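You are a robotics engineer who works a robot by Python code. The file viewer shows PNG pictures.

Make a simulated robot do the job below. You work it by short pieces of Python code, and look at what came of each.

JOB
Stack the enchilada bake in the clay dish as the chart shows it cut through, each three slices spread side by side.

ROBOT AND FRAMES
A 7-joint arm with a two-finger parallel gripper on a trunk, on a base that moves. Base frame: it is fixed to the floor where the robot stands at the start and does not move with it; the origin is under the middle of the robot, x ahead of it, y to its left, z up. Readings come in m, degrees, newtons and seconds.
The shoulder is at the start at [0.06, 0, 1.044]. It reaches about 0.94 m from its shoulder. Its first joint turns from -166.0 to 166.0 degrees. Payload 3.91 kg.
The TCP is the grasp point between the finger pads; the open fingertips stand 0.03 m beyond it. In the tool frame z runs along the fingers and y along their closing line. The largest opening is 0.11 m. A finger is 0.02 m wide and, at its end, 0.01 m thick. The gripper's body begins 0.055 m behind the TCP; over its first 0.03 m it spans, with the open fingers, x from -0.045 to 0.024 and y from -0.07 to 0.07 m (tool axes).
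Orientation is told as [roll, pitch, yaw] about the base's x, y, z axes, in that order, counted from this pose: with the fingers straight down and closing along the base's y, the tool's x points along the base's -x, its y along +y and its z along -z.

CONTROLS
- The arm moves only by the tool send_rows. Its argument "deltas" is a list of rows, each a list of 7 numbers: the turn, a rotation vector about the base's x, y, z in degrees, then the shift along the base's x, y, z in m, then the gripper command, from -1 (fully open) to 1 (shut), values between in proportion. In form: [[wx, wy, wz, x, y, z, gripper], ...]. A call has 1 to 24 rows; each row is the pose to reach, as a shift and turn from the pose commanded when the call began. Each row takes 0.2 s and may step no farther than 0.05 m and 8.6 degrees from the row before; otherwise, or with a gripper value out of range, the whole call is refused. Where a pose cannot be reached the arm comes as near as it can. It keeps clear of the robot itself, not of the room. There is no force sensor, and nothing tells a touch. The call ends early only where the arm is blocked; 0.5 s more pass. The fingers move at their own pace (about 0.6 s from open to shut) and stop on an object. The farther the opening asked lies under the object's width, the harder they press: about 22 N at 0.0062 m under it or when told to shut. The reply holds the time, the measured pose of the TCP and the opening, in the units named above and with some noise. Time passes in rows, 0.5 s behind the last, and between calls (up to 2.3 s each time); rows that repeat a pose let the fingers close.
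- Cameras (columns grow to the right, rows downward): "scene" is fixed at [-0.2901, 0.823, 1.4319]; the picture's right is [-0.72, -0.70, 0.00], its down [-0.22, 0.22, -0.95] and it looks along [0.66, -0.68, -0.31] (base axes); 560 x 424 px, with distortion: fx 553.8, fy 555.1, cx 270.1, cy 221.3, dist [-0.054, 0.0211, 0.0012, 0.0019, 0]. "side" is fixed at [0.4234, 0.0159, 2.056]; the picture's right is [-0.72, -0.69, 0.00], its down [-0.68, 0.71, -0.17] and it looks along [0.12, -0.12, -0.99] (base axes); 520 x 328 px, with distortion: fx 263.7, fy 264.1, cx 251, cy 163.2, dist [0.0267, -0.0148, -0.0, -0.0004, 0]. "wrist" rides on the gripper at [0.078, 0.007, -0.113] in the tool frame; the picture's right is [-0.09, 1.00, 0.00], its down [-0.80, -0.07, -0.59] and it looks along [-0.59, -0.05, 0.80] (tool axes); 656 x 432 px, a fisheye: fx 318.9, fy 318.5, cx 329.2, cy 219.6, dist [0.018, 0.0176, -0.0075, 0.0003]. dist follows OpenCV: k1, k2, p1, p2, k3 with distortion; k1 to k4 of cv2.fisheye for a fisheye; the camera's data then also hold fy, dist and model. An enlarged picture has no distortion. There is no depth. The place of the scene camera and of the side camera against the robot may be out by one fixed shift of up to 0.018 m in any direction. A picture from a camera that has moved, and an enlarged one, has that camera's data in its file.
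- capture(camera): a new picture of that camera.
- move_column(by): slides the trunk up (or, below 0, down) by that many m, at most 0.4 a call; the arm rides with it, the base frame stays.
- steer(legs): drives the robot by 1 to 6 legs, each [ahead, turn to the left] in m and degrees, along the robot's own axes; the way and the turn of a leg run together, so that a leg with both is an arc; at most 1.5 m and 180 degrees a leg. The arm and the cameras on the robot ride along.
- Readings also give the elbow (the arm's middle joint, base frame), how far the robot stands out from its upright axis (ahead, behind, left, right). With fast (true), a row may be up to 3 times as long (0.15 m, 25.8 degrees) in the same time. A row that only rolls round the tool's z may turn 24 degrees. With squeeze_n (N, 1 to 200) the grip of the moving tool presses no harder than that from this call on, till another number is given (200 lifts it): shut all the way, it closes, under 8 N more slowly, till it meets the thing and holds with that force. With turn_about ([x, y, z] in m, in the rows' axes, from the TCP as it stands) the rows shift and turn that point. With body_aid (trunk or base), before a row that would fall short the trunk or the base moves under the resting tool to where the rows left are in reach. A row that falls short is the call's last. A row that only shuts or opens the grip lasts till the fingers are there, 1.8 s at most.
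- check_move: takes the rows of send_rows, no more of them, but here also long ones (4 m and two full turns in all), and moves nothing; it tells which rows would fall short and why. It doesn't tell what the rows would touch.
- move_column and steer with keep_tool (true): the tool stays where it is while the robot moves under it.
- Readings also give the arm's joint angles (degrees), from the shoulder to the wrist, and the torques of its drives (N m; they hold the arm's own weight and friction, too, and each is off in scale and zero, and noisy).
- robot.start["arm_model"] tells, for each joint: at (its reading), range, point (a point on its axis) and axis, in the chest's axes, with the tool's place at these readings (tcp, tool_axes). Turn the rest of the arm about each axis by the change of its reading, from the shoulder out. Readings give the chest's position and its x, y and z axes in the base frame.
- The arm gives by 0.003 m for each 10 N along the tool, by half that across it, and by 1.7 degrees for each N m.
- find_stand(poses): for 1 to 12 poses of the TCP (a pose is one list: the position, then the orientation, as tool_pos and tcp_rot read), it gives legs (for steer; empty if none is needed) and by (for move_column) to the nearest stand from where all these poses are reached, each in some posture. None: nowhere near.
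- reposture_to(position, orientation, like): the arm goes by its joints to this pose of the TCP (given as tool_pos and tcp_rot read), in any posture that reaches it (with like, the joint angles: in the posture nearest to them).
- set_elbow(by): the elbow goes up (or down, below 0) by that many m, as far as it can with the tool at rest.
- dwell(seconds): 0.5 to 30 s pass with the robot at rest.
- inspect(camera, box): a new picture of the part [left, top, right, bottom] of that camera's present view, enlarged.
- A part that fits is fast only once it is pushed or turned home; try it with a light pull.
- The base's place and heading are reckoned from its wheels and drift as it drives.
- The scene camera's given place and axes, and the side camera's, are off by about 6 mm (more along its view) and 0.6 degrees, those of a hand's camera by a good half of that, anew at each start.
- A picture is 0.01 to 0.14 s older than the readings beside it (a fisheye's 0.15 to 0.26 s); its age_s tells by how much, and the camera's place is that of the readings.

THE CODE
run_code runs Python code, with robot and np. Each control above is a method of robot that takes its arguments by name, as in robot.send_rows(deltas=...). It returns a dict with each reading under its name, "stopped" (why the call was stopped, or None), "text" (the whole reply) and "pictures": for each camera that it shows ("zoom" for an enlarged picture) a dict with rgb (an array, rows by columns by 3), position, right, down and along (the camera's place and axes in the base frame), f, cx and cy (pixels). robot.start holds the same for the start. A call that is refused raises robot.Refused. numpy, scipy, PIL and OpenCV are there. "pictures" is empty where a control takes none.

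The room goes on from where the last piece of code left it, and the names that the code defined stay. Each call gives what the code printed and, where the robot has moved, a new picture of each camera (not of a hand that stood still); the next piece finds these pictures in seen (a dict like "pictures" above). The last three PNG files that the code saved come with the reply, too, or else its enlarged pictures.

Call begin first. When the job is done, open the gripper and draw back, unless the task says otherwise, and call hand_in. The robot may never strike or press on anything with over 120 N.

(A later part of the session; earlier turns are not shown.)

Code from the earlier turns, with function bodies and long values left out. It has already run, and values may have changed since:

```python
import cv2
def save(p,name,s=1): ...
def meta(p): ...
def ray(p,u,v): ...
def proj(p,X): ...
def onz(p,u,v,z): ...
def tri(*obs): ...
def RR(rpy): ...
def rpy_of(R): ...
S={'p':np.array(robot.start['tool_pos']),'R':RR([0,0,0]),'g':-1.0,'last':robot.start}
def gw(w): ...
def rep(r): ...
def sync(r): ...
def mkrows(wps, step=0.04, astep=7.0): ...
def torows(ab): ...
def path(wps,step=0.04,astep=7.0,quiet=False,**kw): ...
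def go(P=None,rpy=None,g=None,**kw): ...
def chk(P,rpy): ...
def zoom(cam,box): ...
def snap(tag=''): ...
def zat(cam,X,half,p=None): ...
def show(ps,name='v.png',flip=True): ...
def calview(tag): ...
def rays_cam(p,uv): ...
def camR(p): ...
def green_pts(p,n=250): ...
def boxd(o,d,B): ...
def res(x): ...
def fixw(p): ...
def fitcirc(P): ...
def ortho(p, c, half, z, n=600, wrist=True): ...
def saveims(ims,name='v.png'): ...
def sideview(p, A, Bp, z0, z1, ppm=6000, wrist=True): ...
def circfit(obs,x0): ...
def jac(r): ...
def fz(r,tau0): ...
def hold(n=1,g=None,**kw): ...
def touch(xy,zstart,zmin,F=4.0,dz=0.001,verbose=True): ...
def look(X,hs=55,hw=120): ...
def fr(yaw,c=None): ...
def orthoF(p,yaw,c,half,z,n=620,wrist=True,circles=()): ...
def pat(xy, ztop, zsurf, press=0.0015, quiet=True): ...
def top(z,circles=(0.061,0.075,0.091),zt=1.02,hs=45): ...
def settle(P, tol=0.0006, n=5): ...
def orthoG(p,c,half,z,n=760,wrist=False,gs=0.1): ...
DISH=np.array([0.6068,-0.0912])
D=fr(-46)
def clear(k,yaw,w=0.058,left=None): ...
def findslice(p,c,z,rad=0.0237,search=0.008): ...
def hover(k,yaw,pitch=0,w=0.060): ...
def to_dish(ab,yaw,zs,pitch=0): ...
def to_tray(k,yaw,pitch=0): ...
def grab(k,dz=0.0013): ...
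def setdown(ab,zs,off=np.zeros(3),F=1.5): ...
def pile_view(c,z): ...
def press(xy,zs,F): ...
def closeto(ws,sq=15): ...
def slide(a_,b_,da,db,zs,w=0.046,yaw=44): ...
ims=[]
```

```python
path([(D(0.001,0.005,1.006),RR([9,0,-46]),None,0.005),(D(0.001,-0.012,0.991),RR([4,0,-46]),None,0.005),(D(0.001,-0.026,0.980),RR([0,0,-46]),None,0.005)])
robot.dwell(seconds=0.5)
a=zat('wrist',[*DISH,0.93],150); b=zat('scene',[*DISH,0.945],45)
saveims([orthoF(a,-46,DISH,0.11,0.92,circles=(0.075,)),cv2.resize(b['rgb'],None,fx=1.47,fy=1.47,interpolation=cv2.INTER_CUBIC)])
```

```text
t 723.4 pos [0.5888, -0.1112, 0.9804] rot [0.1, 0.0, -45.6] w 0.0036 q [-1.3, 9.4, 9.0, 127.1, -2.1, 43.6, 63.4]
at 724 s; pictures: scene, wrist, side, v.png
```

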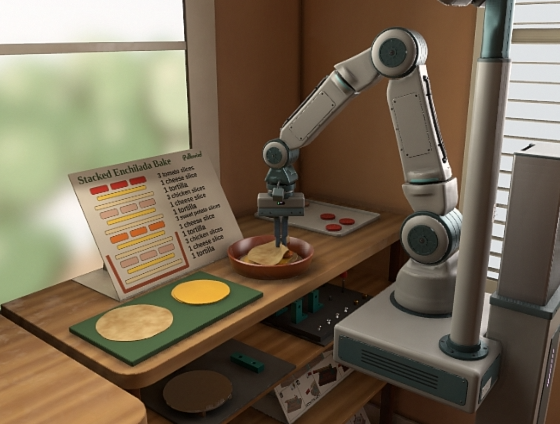

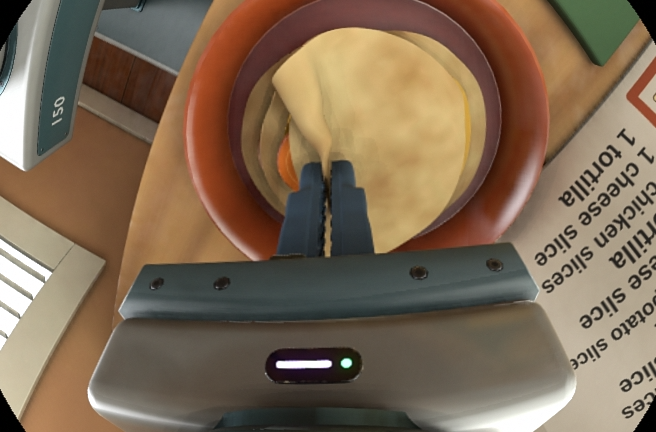

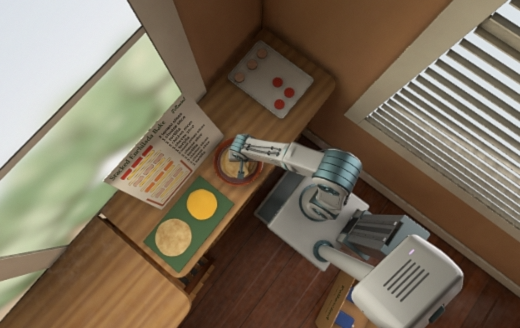

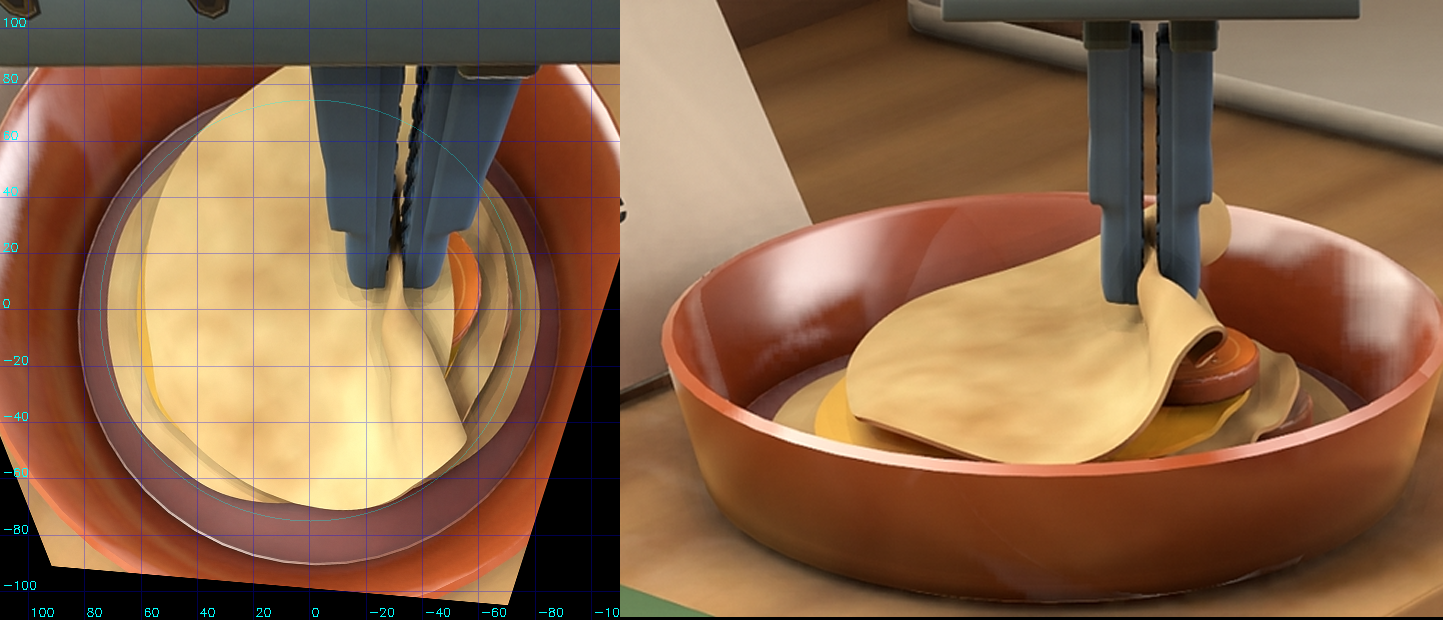

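```python
path([(D(0.0,-0.024,0.974),None,None,0.003),(D(0.0,-0.018,0.967),None,None,0.003)])
r,f=touch(D(0.0,-0.017,0)[:2],0.966,0.955,F=3)
robot.dwell(seconds=0.5)
a=zat('wrist',[*DISH,0.93],150); b=zat('scene',[*DISH,0.945],45)
saveims([orthoF(a,-46,DISH,0.11,0.928,circles=(0.075,)),cv2.resize(b['rgb'],None,fx=1.47,fy=1.47,interpolation=cv2.INTER_CUBIC)])
```

```text
t 725.8 pos [0.5931, -0.1054, 0.9666] rot [0.1, 0.0, -45.6] w 0.0033 q [-2.1, 11.8, 9.0, 126.9, -2.7, 41.4, 64.7]  
cmd 0.9650 [0.594, -0.1044, 0.9661] f 0.8
cmd 0.9640 [0.5936, -0.104, 0.9645] f 1.8
cmd 0.9630 [0.5944, -0.1044, 0.9642] f 2.1
cmd 0.9620 [0.5937, -0.1034, 0.9632] f 2.7
cmd 0.9610 [0.5937, -0.1034, 0.9633] f 3.2
at 731 s; pictures: scene, wrist, side, v.png
```

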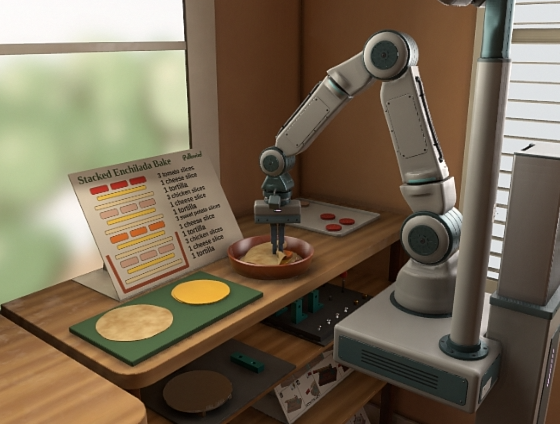

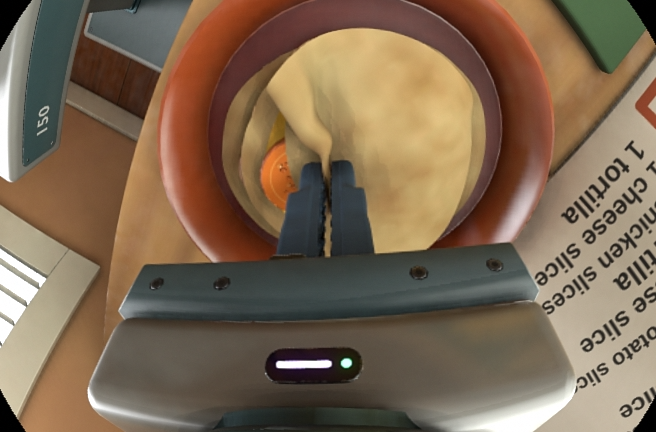

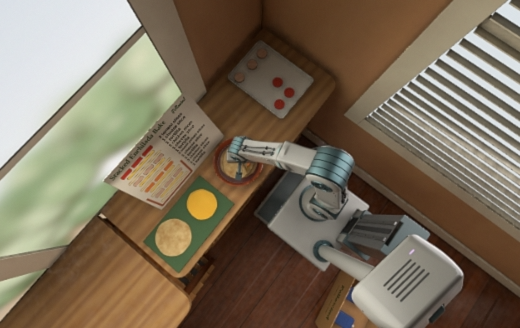

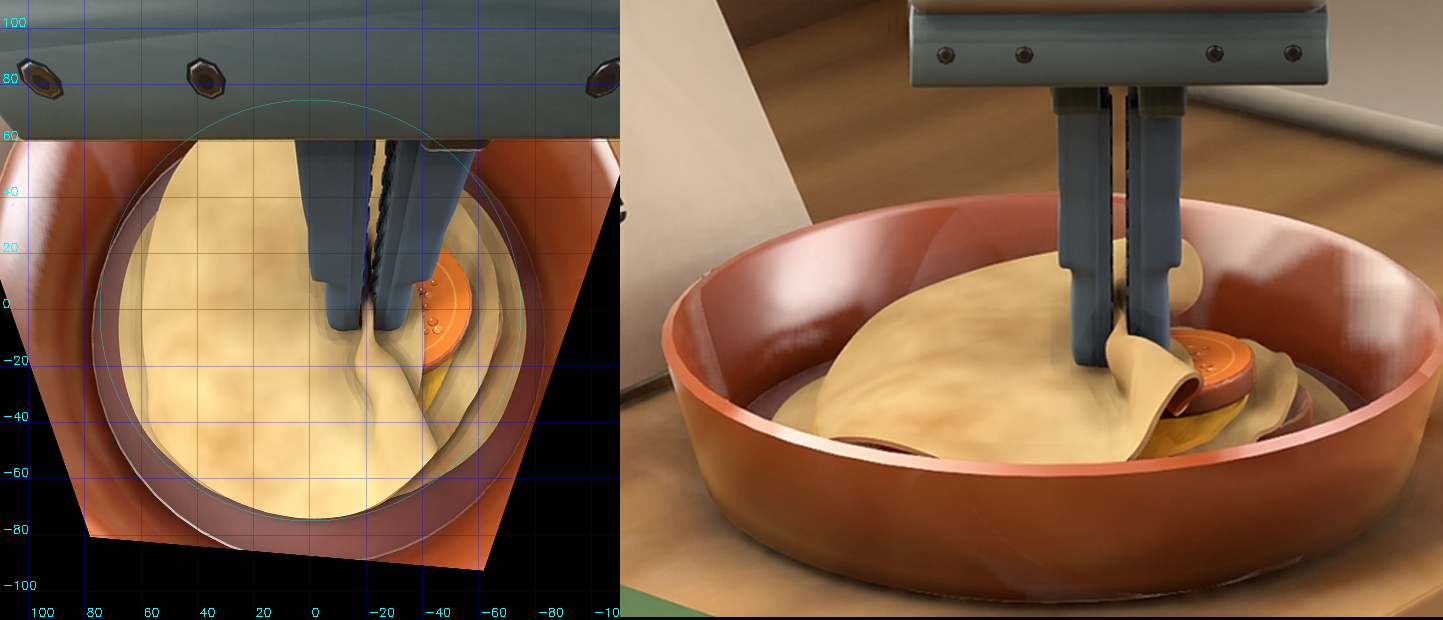

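```python
zc=S['p'][2]
r=path([(D(0.0,-0.017-0.0024*i,zc),RR([-0.5,0,-46]),gw(0.004+0.005*i)) for i in range(1,7) for _ in (0,1)],squeeze_n=15); print(fz(r,S['tau0']))
robot.dwell(seconds=0.5)
a0=zat('wrist',[*DISH,0.93],150); b0=zat('scene',[*DISH,0.945],45)
go(D(0.0,-0.0314,0.995),step=0.008,quiet=True)
_=top(0.928,circles=(0.075,),zt=1.03)
saveims([orthoF(a0,-46,DISH,0.11,0.928,circles=(0.075,)),b0['rgb']],'v0.png')
```

```text
t 733.1 pos [0.5838, -0.1143, 0.962] rot [-0.2, -0.3, -45.9] w 0.034 q [-1.5, 10.8, 8.5, 129.2, -2.8, 40.2, 64.1]  
5.598310770950191
at 736 s; pictures: scene, wrist, side, v.png, v0.png
```

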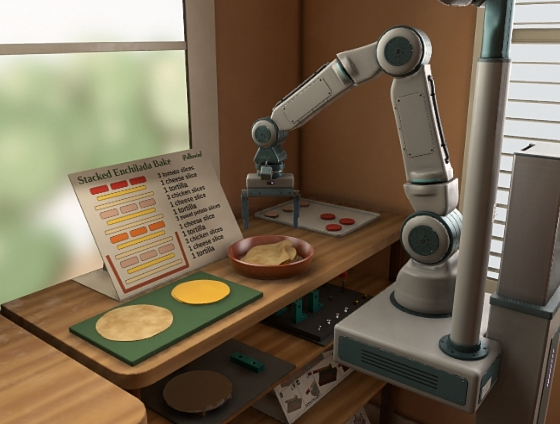

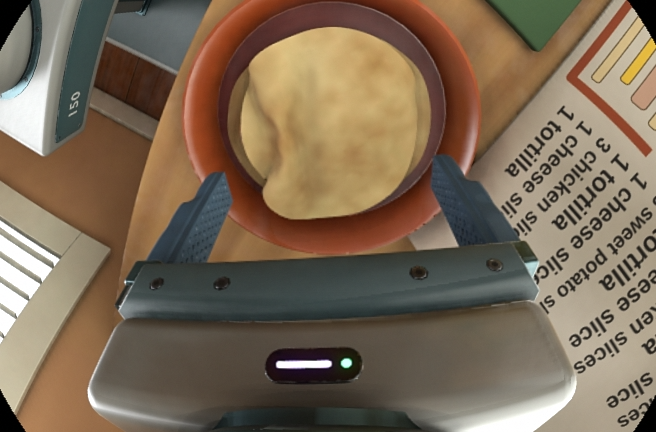

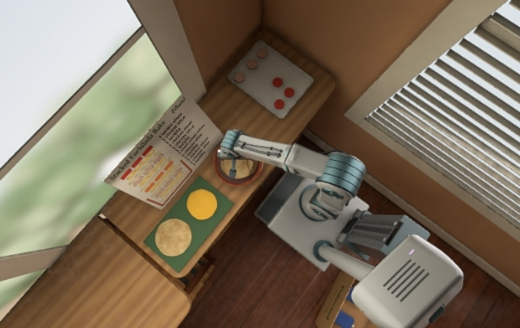

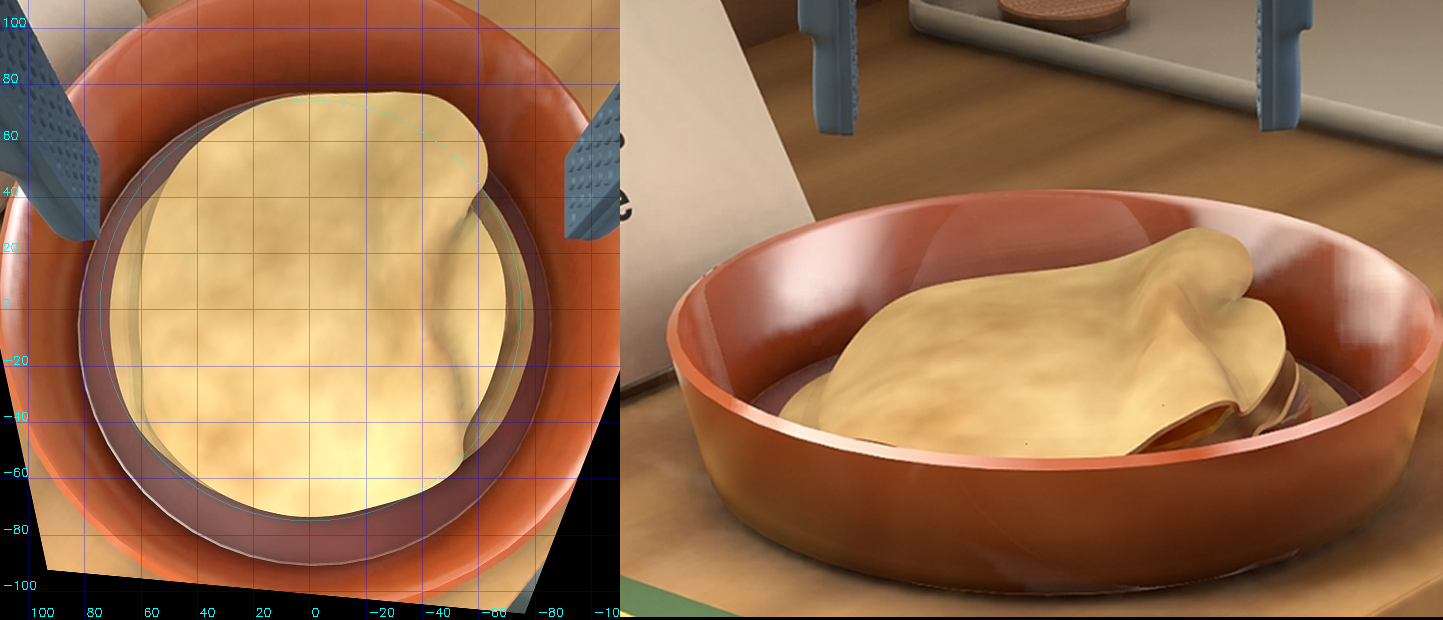

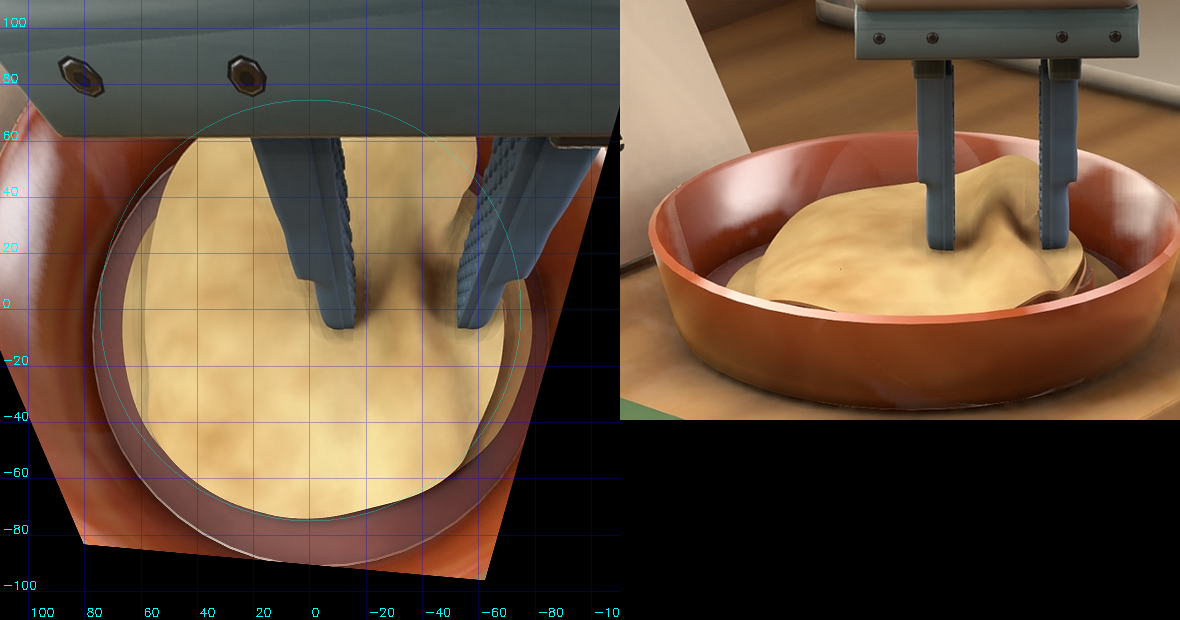

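```python
go(D(0.002,-0.036,1.01),[0,0,44],g=gw(0.016),quiet=True,squeeze_n=15)
go(D(0.002,-0.036,0.995),quiet=True); r=robot.dwell(seconds=0.5); S['tau0']=np.array(r['joint torques'])
print(pat(D(0.002,-0.036,0)[:2],0.995,0.962,press=0.001))
b1=zat('scene',[*DISH,0.94],45)
print(pat(D(0.036,-0.039,0)[:2],0.995,0.961,press=0.001))
b2=zat('scene',[*DISH,0.94],45)
go(D(0.036,-0.039,1.02),quiet=True)
a,b=top(0.928,circles=(0.075,),zt=1.03)
go([0.60,-0.055,1.02],[0,-15,-115],quiet=True); p=snap('L'); l1=zat('wrist',D(0,0.04,0.925),95,p)
saveims([l1['rgb'][::-1,::-1],b1['rgb'],b2['rgb']],'v0.png')
```

```text
(0.9626, 5.3)
(0.9607, 3.8)
at 754 s; pictures: scene, wrist, side, v.png, v0.png
```

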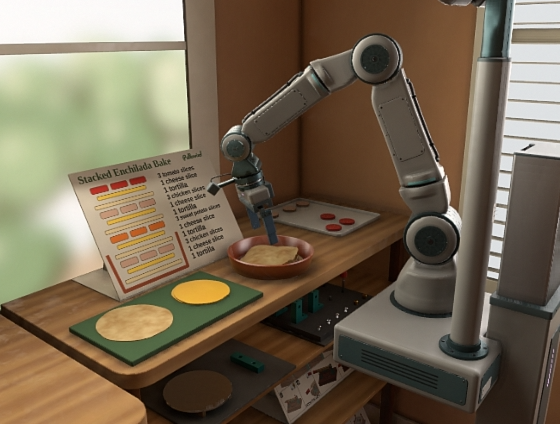

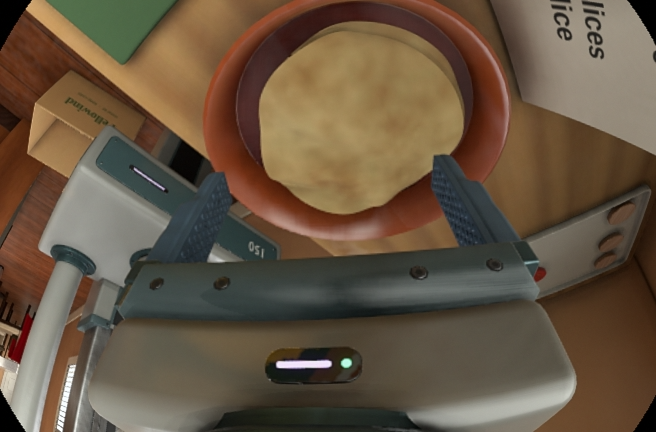

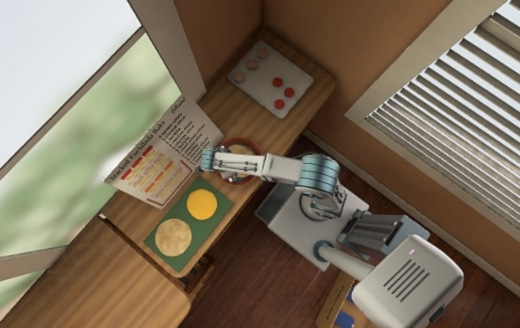

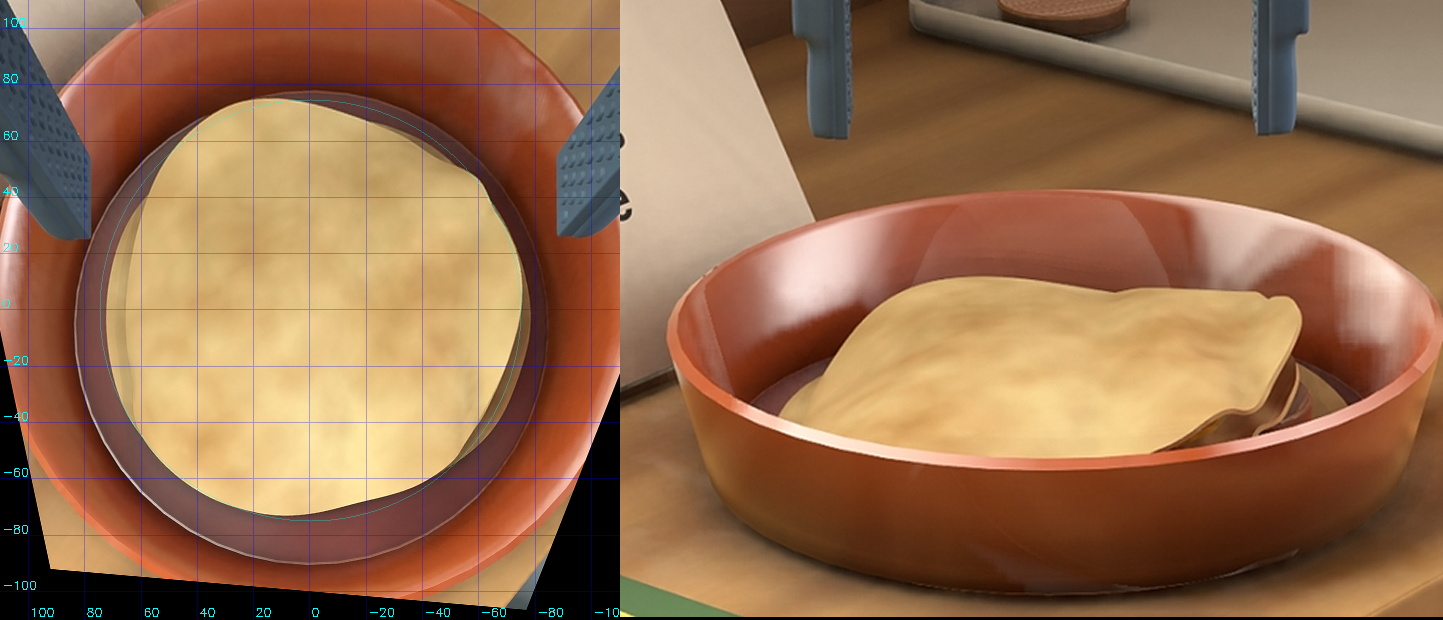

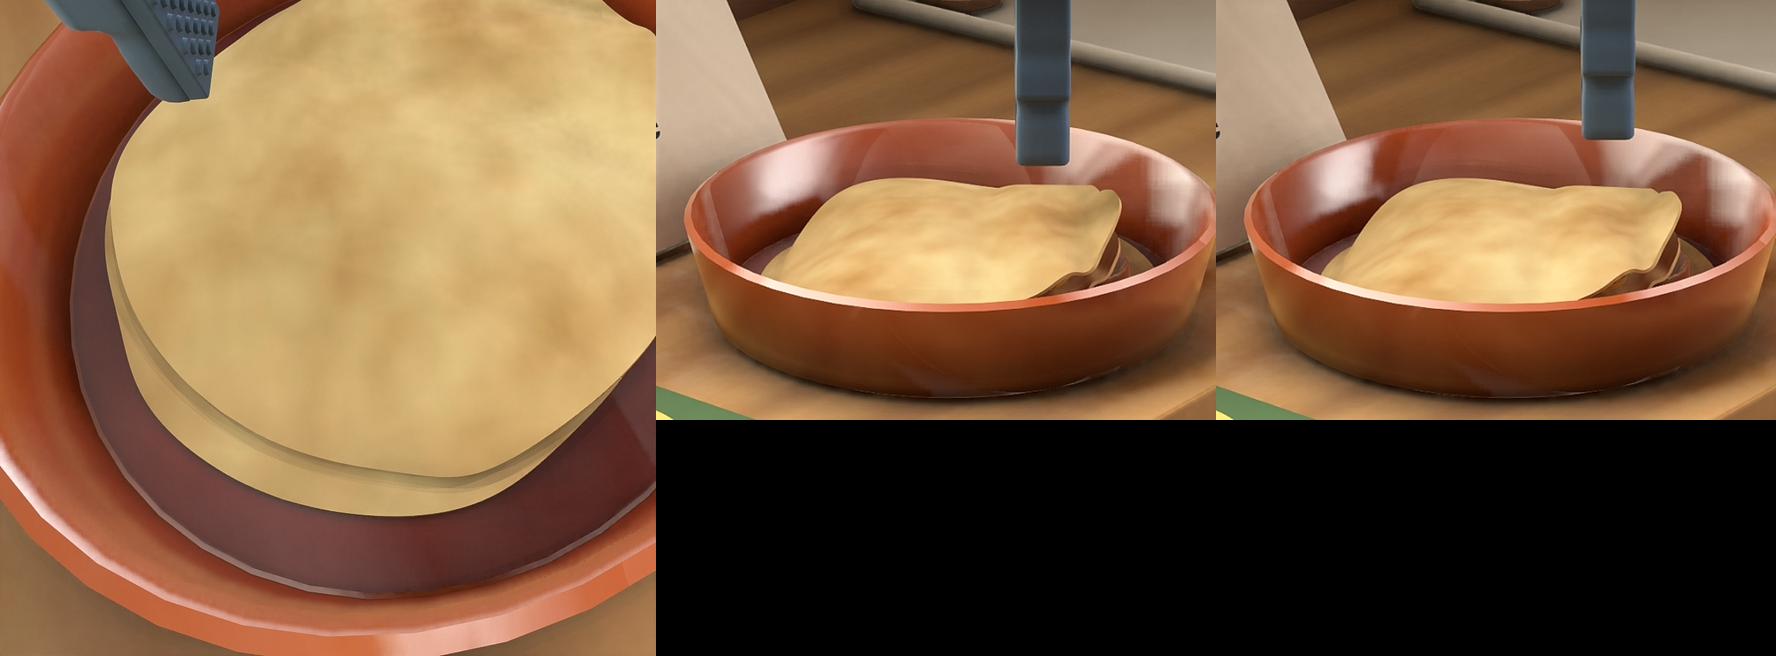

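```python
go([0.59,-0.02,1.05],[0,0,-60],quiet=True)
go([0.585,0.08,1.04],[0,0,0],g=gw(0.062),quiet=True,squeeze_n=20)
go([0.586,0.128,0.99],quiet=True)
press([0.586,0.128],0.9468,11)
closeto((0.057,0.052,0.047),sq=20)
_=look([0.584,0.135,0.925],hs=45,hw=130)
```

```text
pressed [0.5853, 0.1265, 0.9453] [0.1, -0.2, 0.2] f 12.6
[0.5854, 0.1265, 0.9451] 0.0577 f 14.0
[0.5854, 0.1263, 0.9451] 0.0498 f 12.7
[0.5855, 0.1267, 0.9451] 0.0475 f 14.1
at 770 s; pictures: scene, wrist, side, v.png
```

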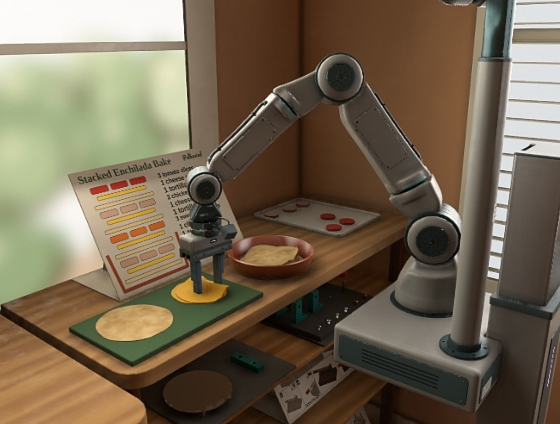

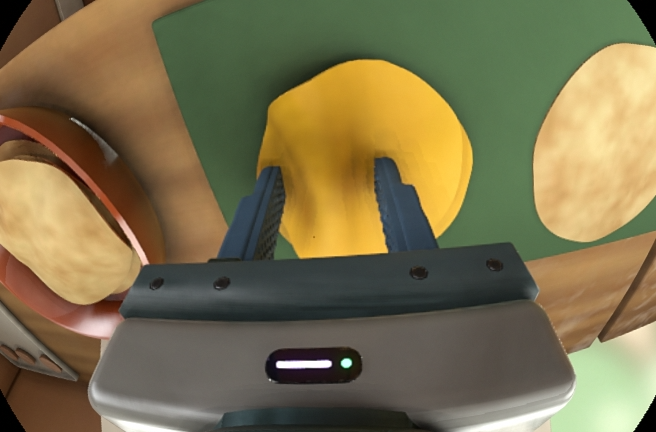

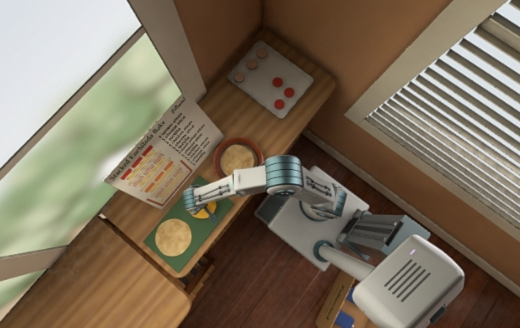

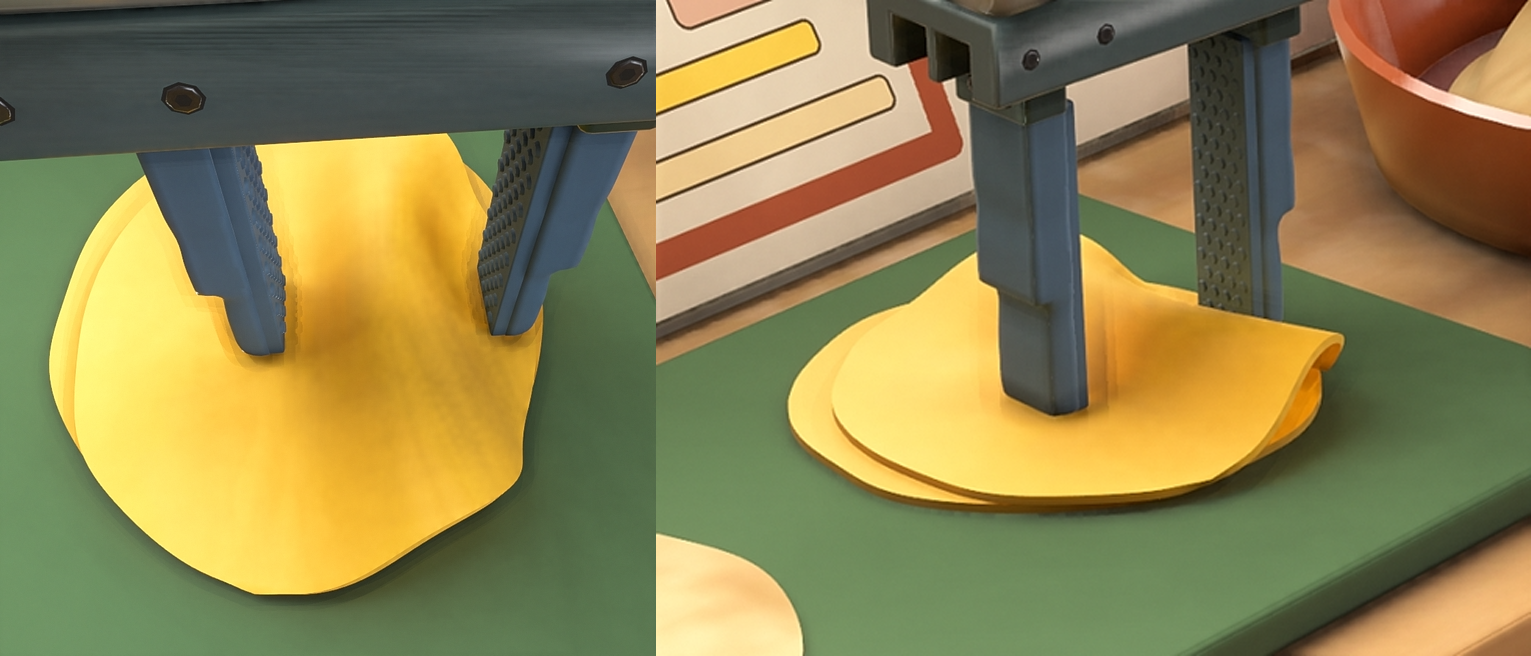

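```python
go(S['p']+[0,0,0.0015],quiet=True)
closeto((0.040,0.033,0.026,0.019,0.013,0.008))
go(S['p']+[0,0,0.002],quiet=True)
r=hold(3,gw(0.003),squeeze_n=5); print(r['tool_pos'],r['grip_width'])
r=go([0.586,0.134,0.975],step=0.006)
b0=zat('scene',[0.584,0.135,0.935],45)
path([([0.586,0.14,1.045],None,None,0.015),(D(0.001,0.04,1.045),RR([0,0,-46]),None,0.025),(D(0.001,0.04,1.028),None,None,0.012)])
robot.dwell(seconds=0.5)
_=look([*DISH,0.965],hs=55,hw=130); saveims([b0['rgb']],'v0.png')
```

```text
[0.586, 0.1261, 0.9471] 0.0408 f 10.3
[0.5855, 0.1261, 0.9464] 0.0327 f 11.0
[0.5856, 0.1258, 0.9464] 0.0276 f 11.4
[0.5856, 0.1258, 0.9464] 0.0186 f 10.4
[0.5855, 0.126, 0.9464] 0.0135 f 11.8
[0.5854, 0.1258, 0.9464] 0.0088 f 10.6
[0.5854, 0.1264, 0.9466] 0.0052
t 778.8 pos [0.5851, 0.1327, 0.9763] rot [0.0, -0.2, 0.1] w 0.0045 q [-19.7, 26.9, 23.9, 104.1, -13.7, 51.7, 55.8]  
t 782.5 pos [0.6384, -0.0669, 1.0271] rot [0.0, 0.0, -45.8] w 0.0045 q [-4.4, 13.3, 10.4, 112.7, -2.9, 54.3, 68.0]
at 783 s; pictures: scene, wrist, side, v.png, v0.png
```

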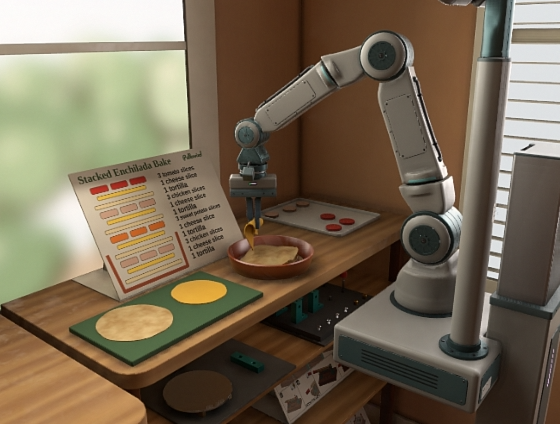

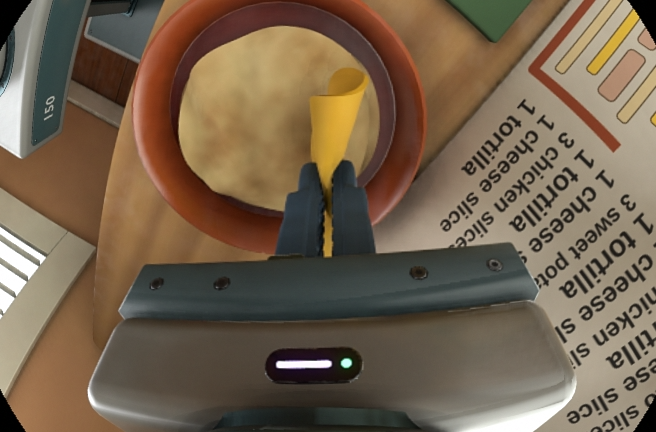

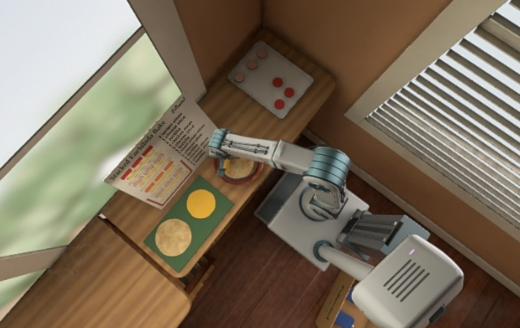

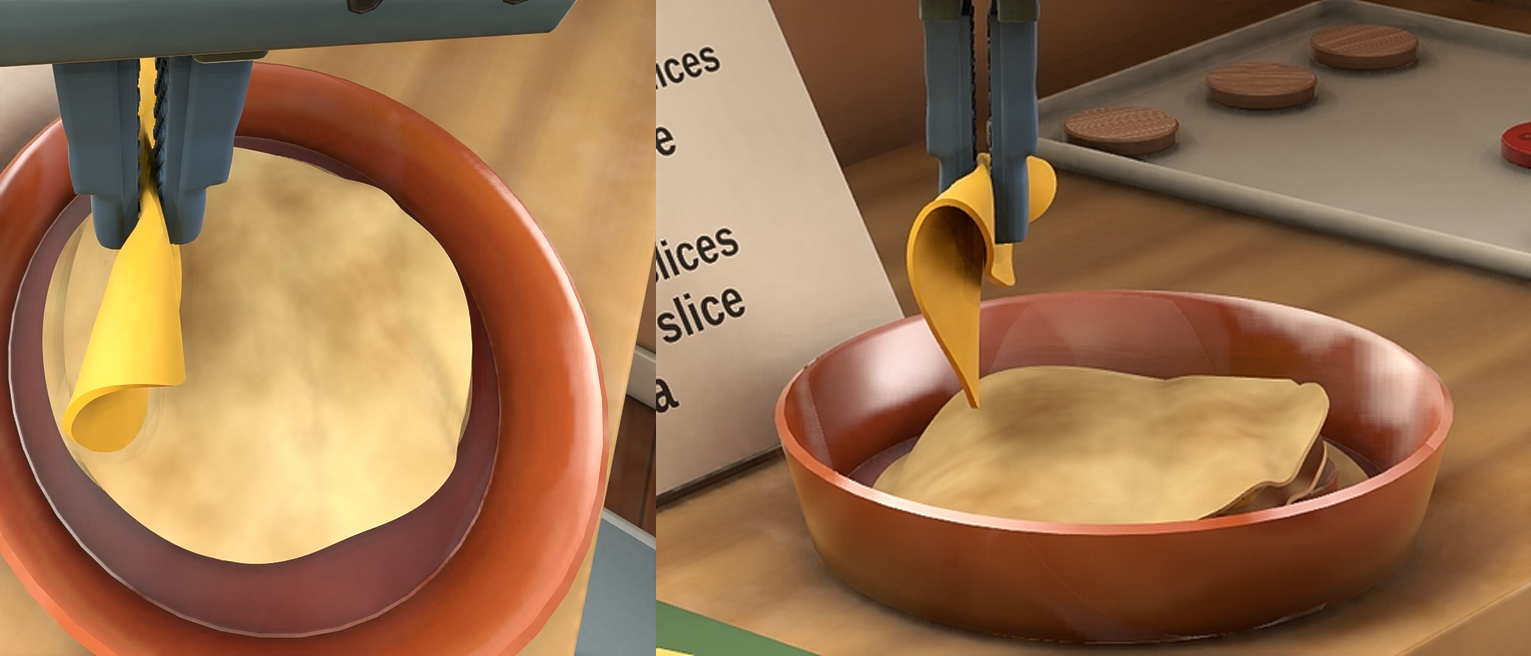

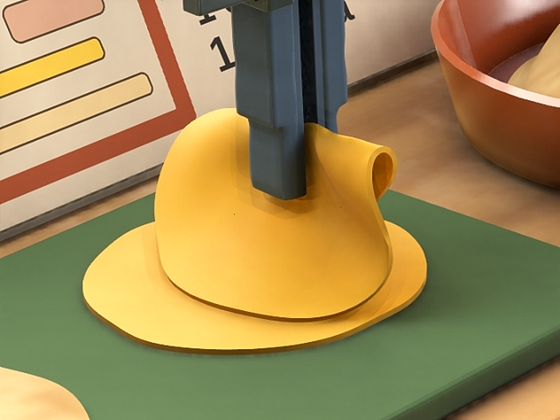

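```python
path([(D(0.001,b_,z_),None,None,0.005) for b_,z_ in [(0.042,1.018),(0.022,1.011),(0.0,1.002),(-0.016,0.990),(-0.026,0.980)]])
robot.dwell(seconds=0.5)
_=look([*DISH,0.945],hs=45,hw=130)
```

```text
t 787.8 pos [0.588, -0.1113, 0.9815] rot [0.1, 0.1, -45.8] w 0.0045 q [-1.4, 9.5, 8.8, 127.1, -2.0, 43.6, 63.3]
at 789 s; pictures: scene, wrist, side, v.png
```

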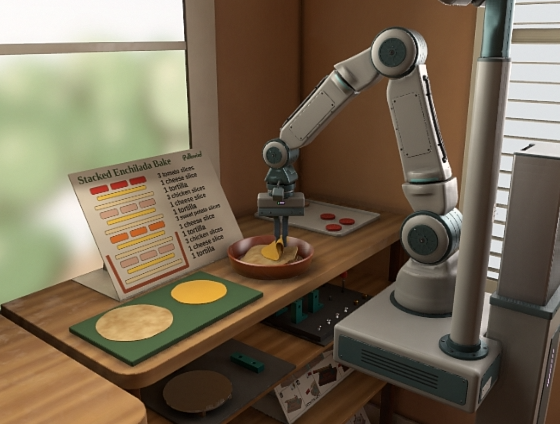

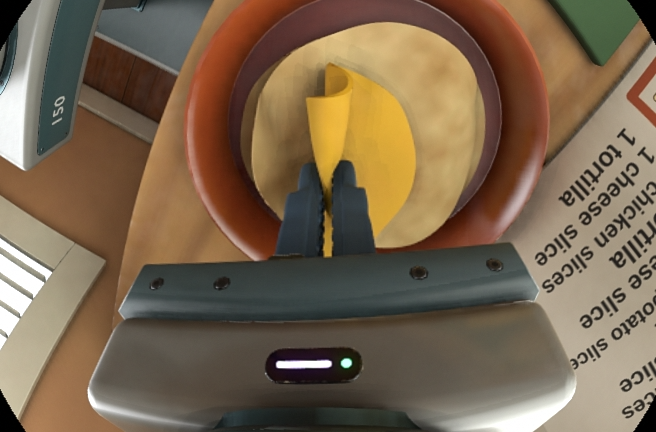

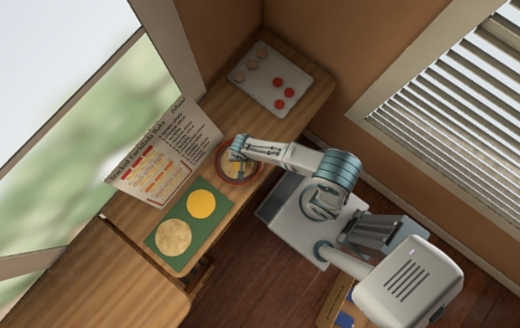

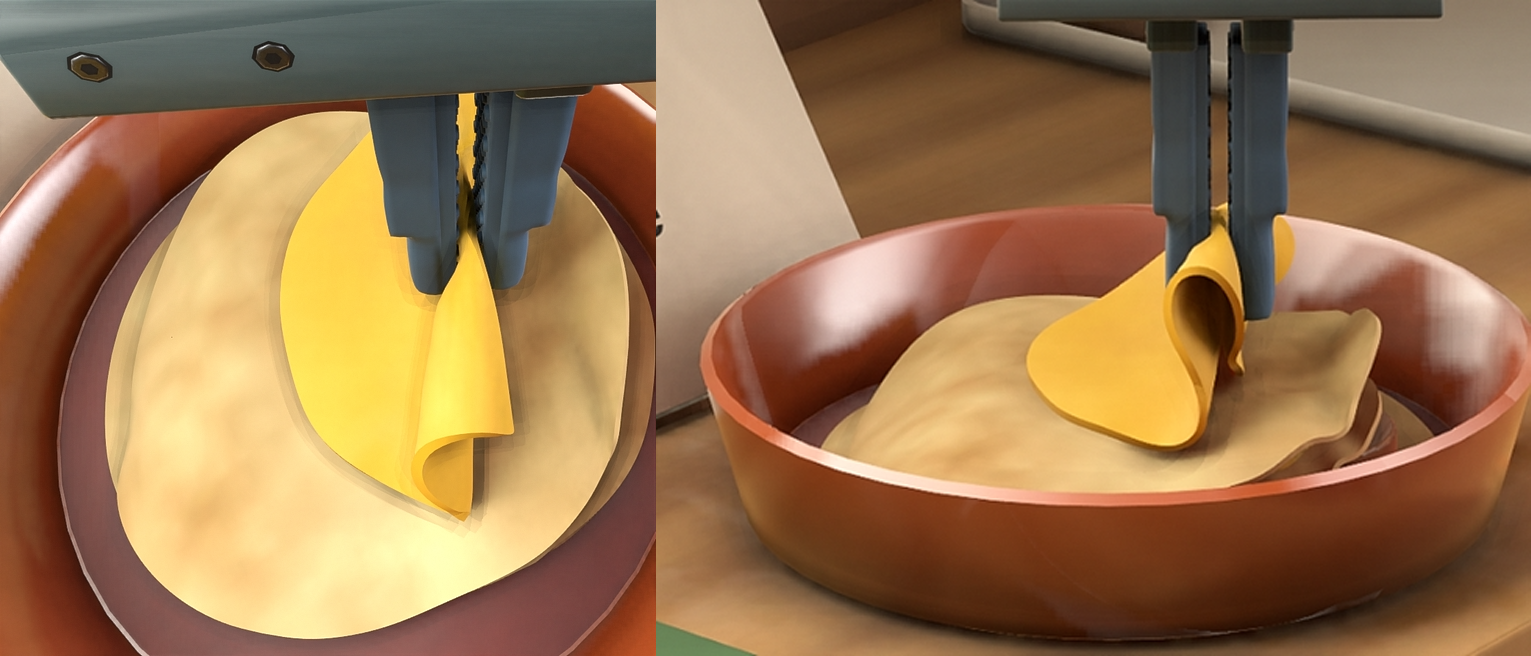

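```python
path([(D(0.001,b_,z_),None,None,0.004) for b_,z_ in [(-0.026,0.975),(-0.012,0.971),(0.001,0.968)]])
r,f=touch(D(0.001,0.001,0)[:2],0.968,0.957,F=2.5)
robot.dwell(seconds=0.5)
a=zat('wrist',[*DISH,0.93],150); b=zat('scene',[*DISH,0.945],45)
saveims([orthoF(a,-46,DISH,0.11,0.932,circles=(0.061,0.075)),cv2.resize(b['rgb'],None,fx=1.47,fy=1.47,interpolation=cv2.INTER_CUBIC)])
```

```text
t 791.0 pos [0.6076, -0.0934, 0.9686] rot [0.0, 0.0, -45.8] w 0.005 q [-0.7, 14.1, 12.1, 123.5, -4.3, 42.9, 67.3]  
cmd 0.9670 [0.6076, -0.0934, 0.9687] f -0.5
cmd 0.9660 [0.6075, -0.0935, 0.9681] f 1.0
cmd 0.9650 [0.6083, -0.0929, 0.9654] f -0.0
cmd 0.9640 [0.6078, -0.0923, 0.9651] f 1.5
cmd 0.9630 [0.6071, -0.0925, 0.9649] f 1.1
cmd 0.9620 [0.6089, -0.0916, 0.9637] f 3.1
at 796 s; pictures: scene, wrist, side, v.png
```

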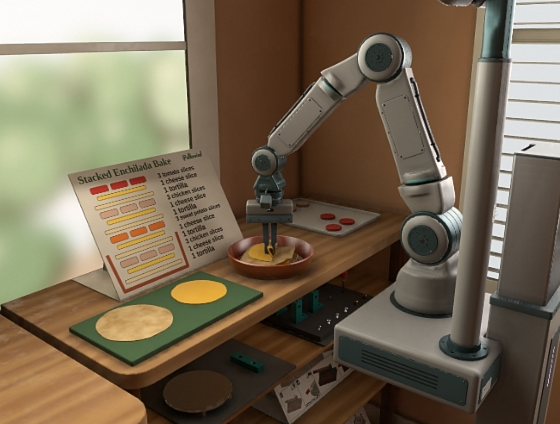

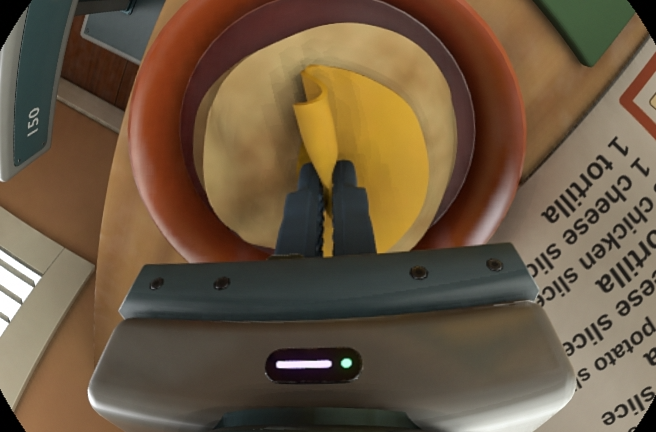

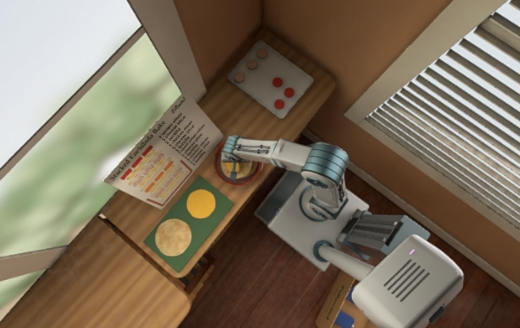

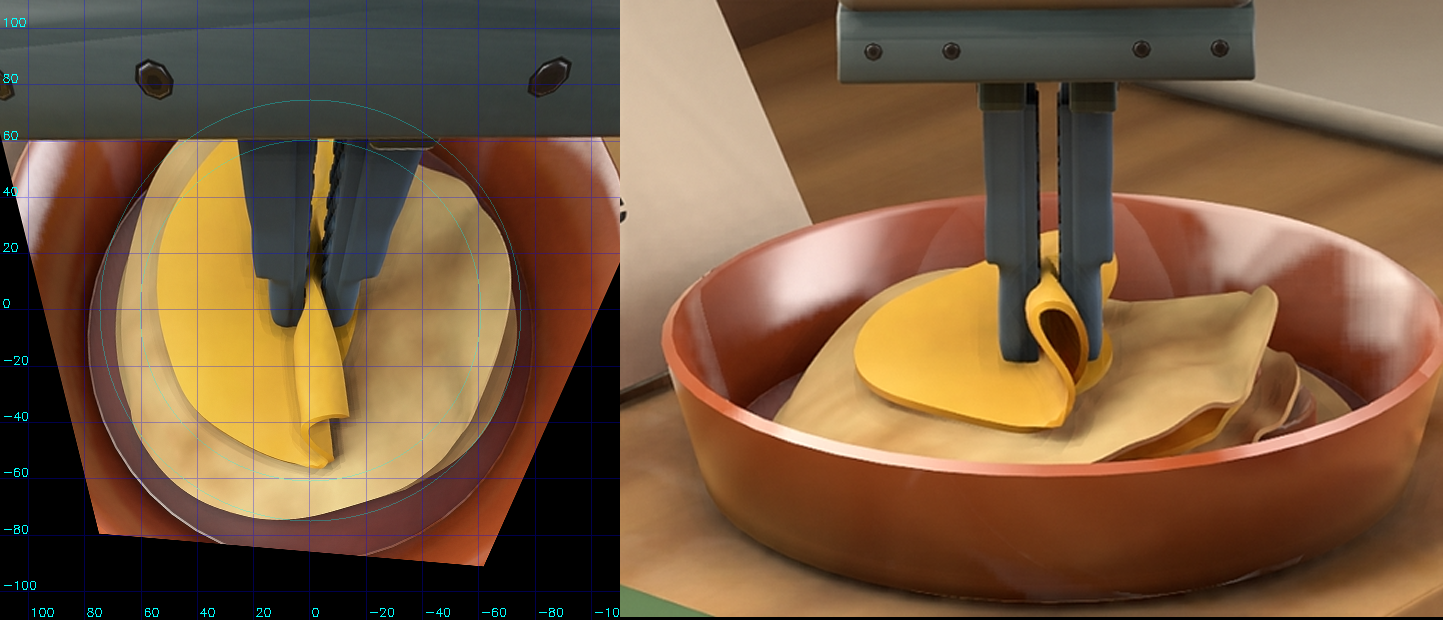

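```python
zc=S['p'][2]+0.0008
r=path([(D(0.0,0.001-0.0033*i,zc+0.0001*i),RR([-0.7,0,-46]),gw(0.005+0.0064*i)) for i in range(1,9) for _ in (0,1)],squeeze_n=15); print(fz(r,S['tau0']))
robot.dwell(seconds=0.5)
a0=zat('wrist',[*DISH,0.93],150); b0=zat('scene',[*DISH,0.945],45)
go(D(0.0,-0.025,1.0),step=0.008,quiet=True)
_=top(0.932,circles=(0.061,0.075),zt=1.035)
saveims([orthoF(a0,-46,DISH,0.11,0.932,circles=(0.061,0.075)),b0['rgb']],'v0.png')
```

```text
t 799.2 pos [0.5886, -0.1087, 0.965] rot [-0.4, -0.1, -46.0] w 0.0564 q [0.3, 11.4, 11.5, 127.8, -3.9, 41.2, 66.0]  
5.0701929918035
at 803 s; pictures: scene, wrist, side, v.png, v0.png
```

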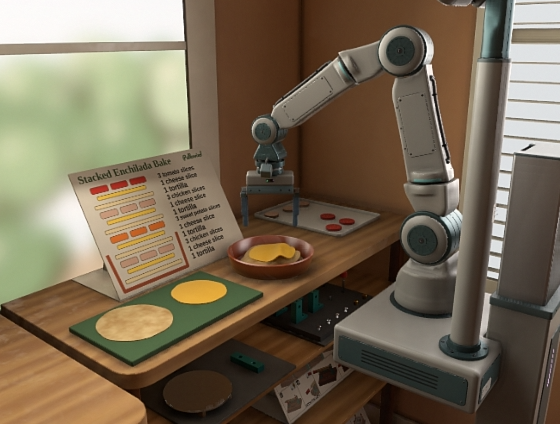

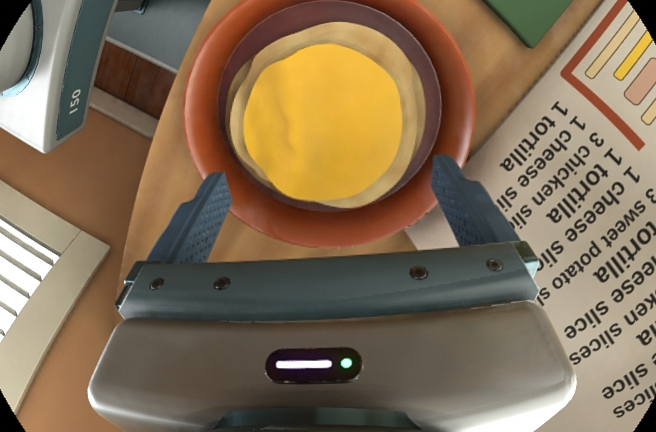

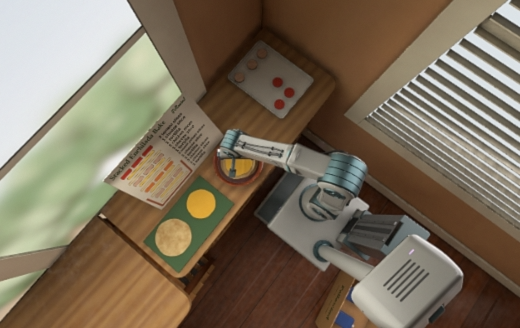

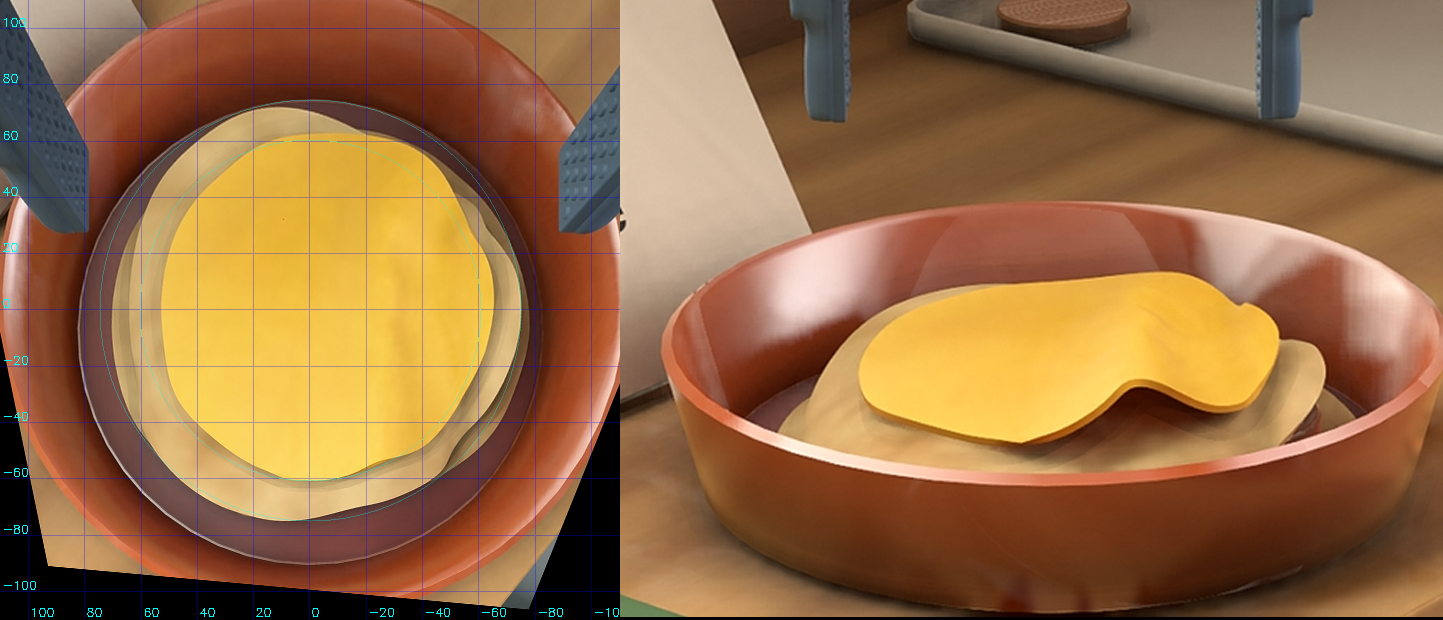

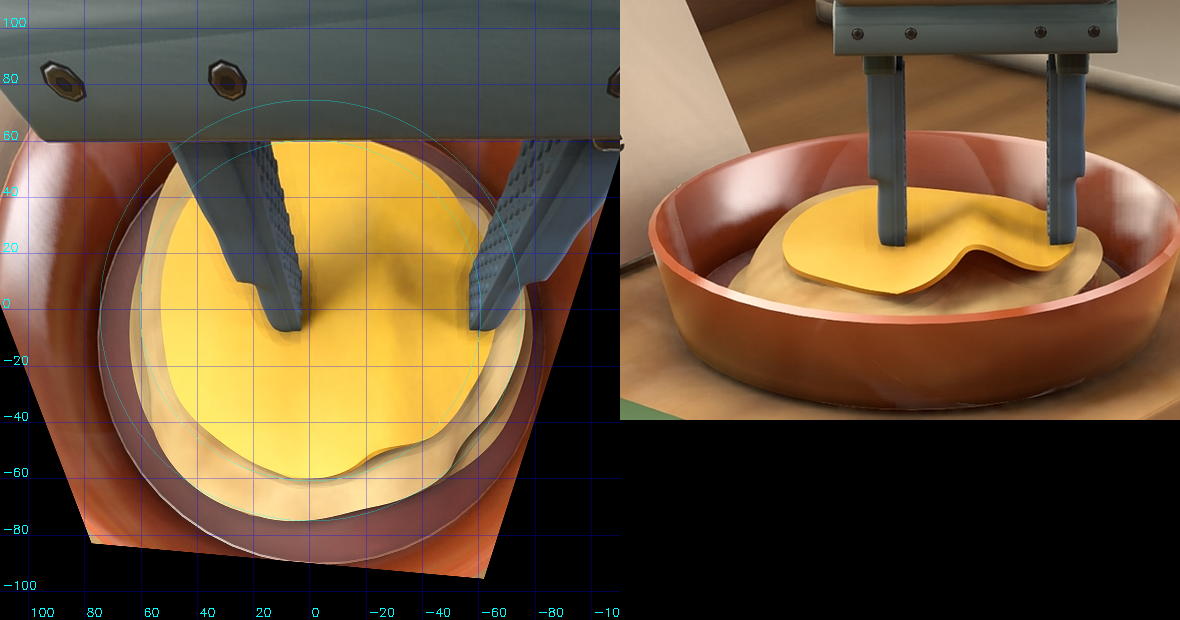

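```python
go(D(0.002,-0.026,1.015),[0,0,44],g=gw(0.016),quiet=True,squeeze_n=15)
go(D(0.002,-0.026,0.998),quiet=True); r=robot.dwell(seconds=0.5); S['tau0']=np.array(r['joint torques'])
print(pat(D(0.004,-0.026,0)[:2],0.998,0.964,press=0.001))
print(pat(D(-0.030,-0.024,0)[:2],0.998,0.963,press=0.001))
go(D(-0.03,-0.024,1.02),quiet=True)
_=top(0.933,circles=(0.061,0.075),zt=1.035)
```

```text
(0.9646, 3.7)
(0.9629, 6.6)
at 817 s; pictures: scene, wrist, side, v.png
```

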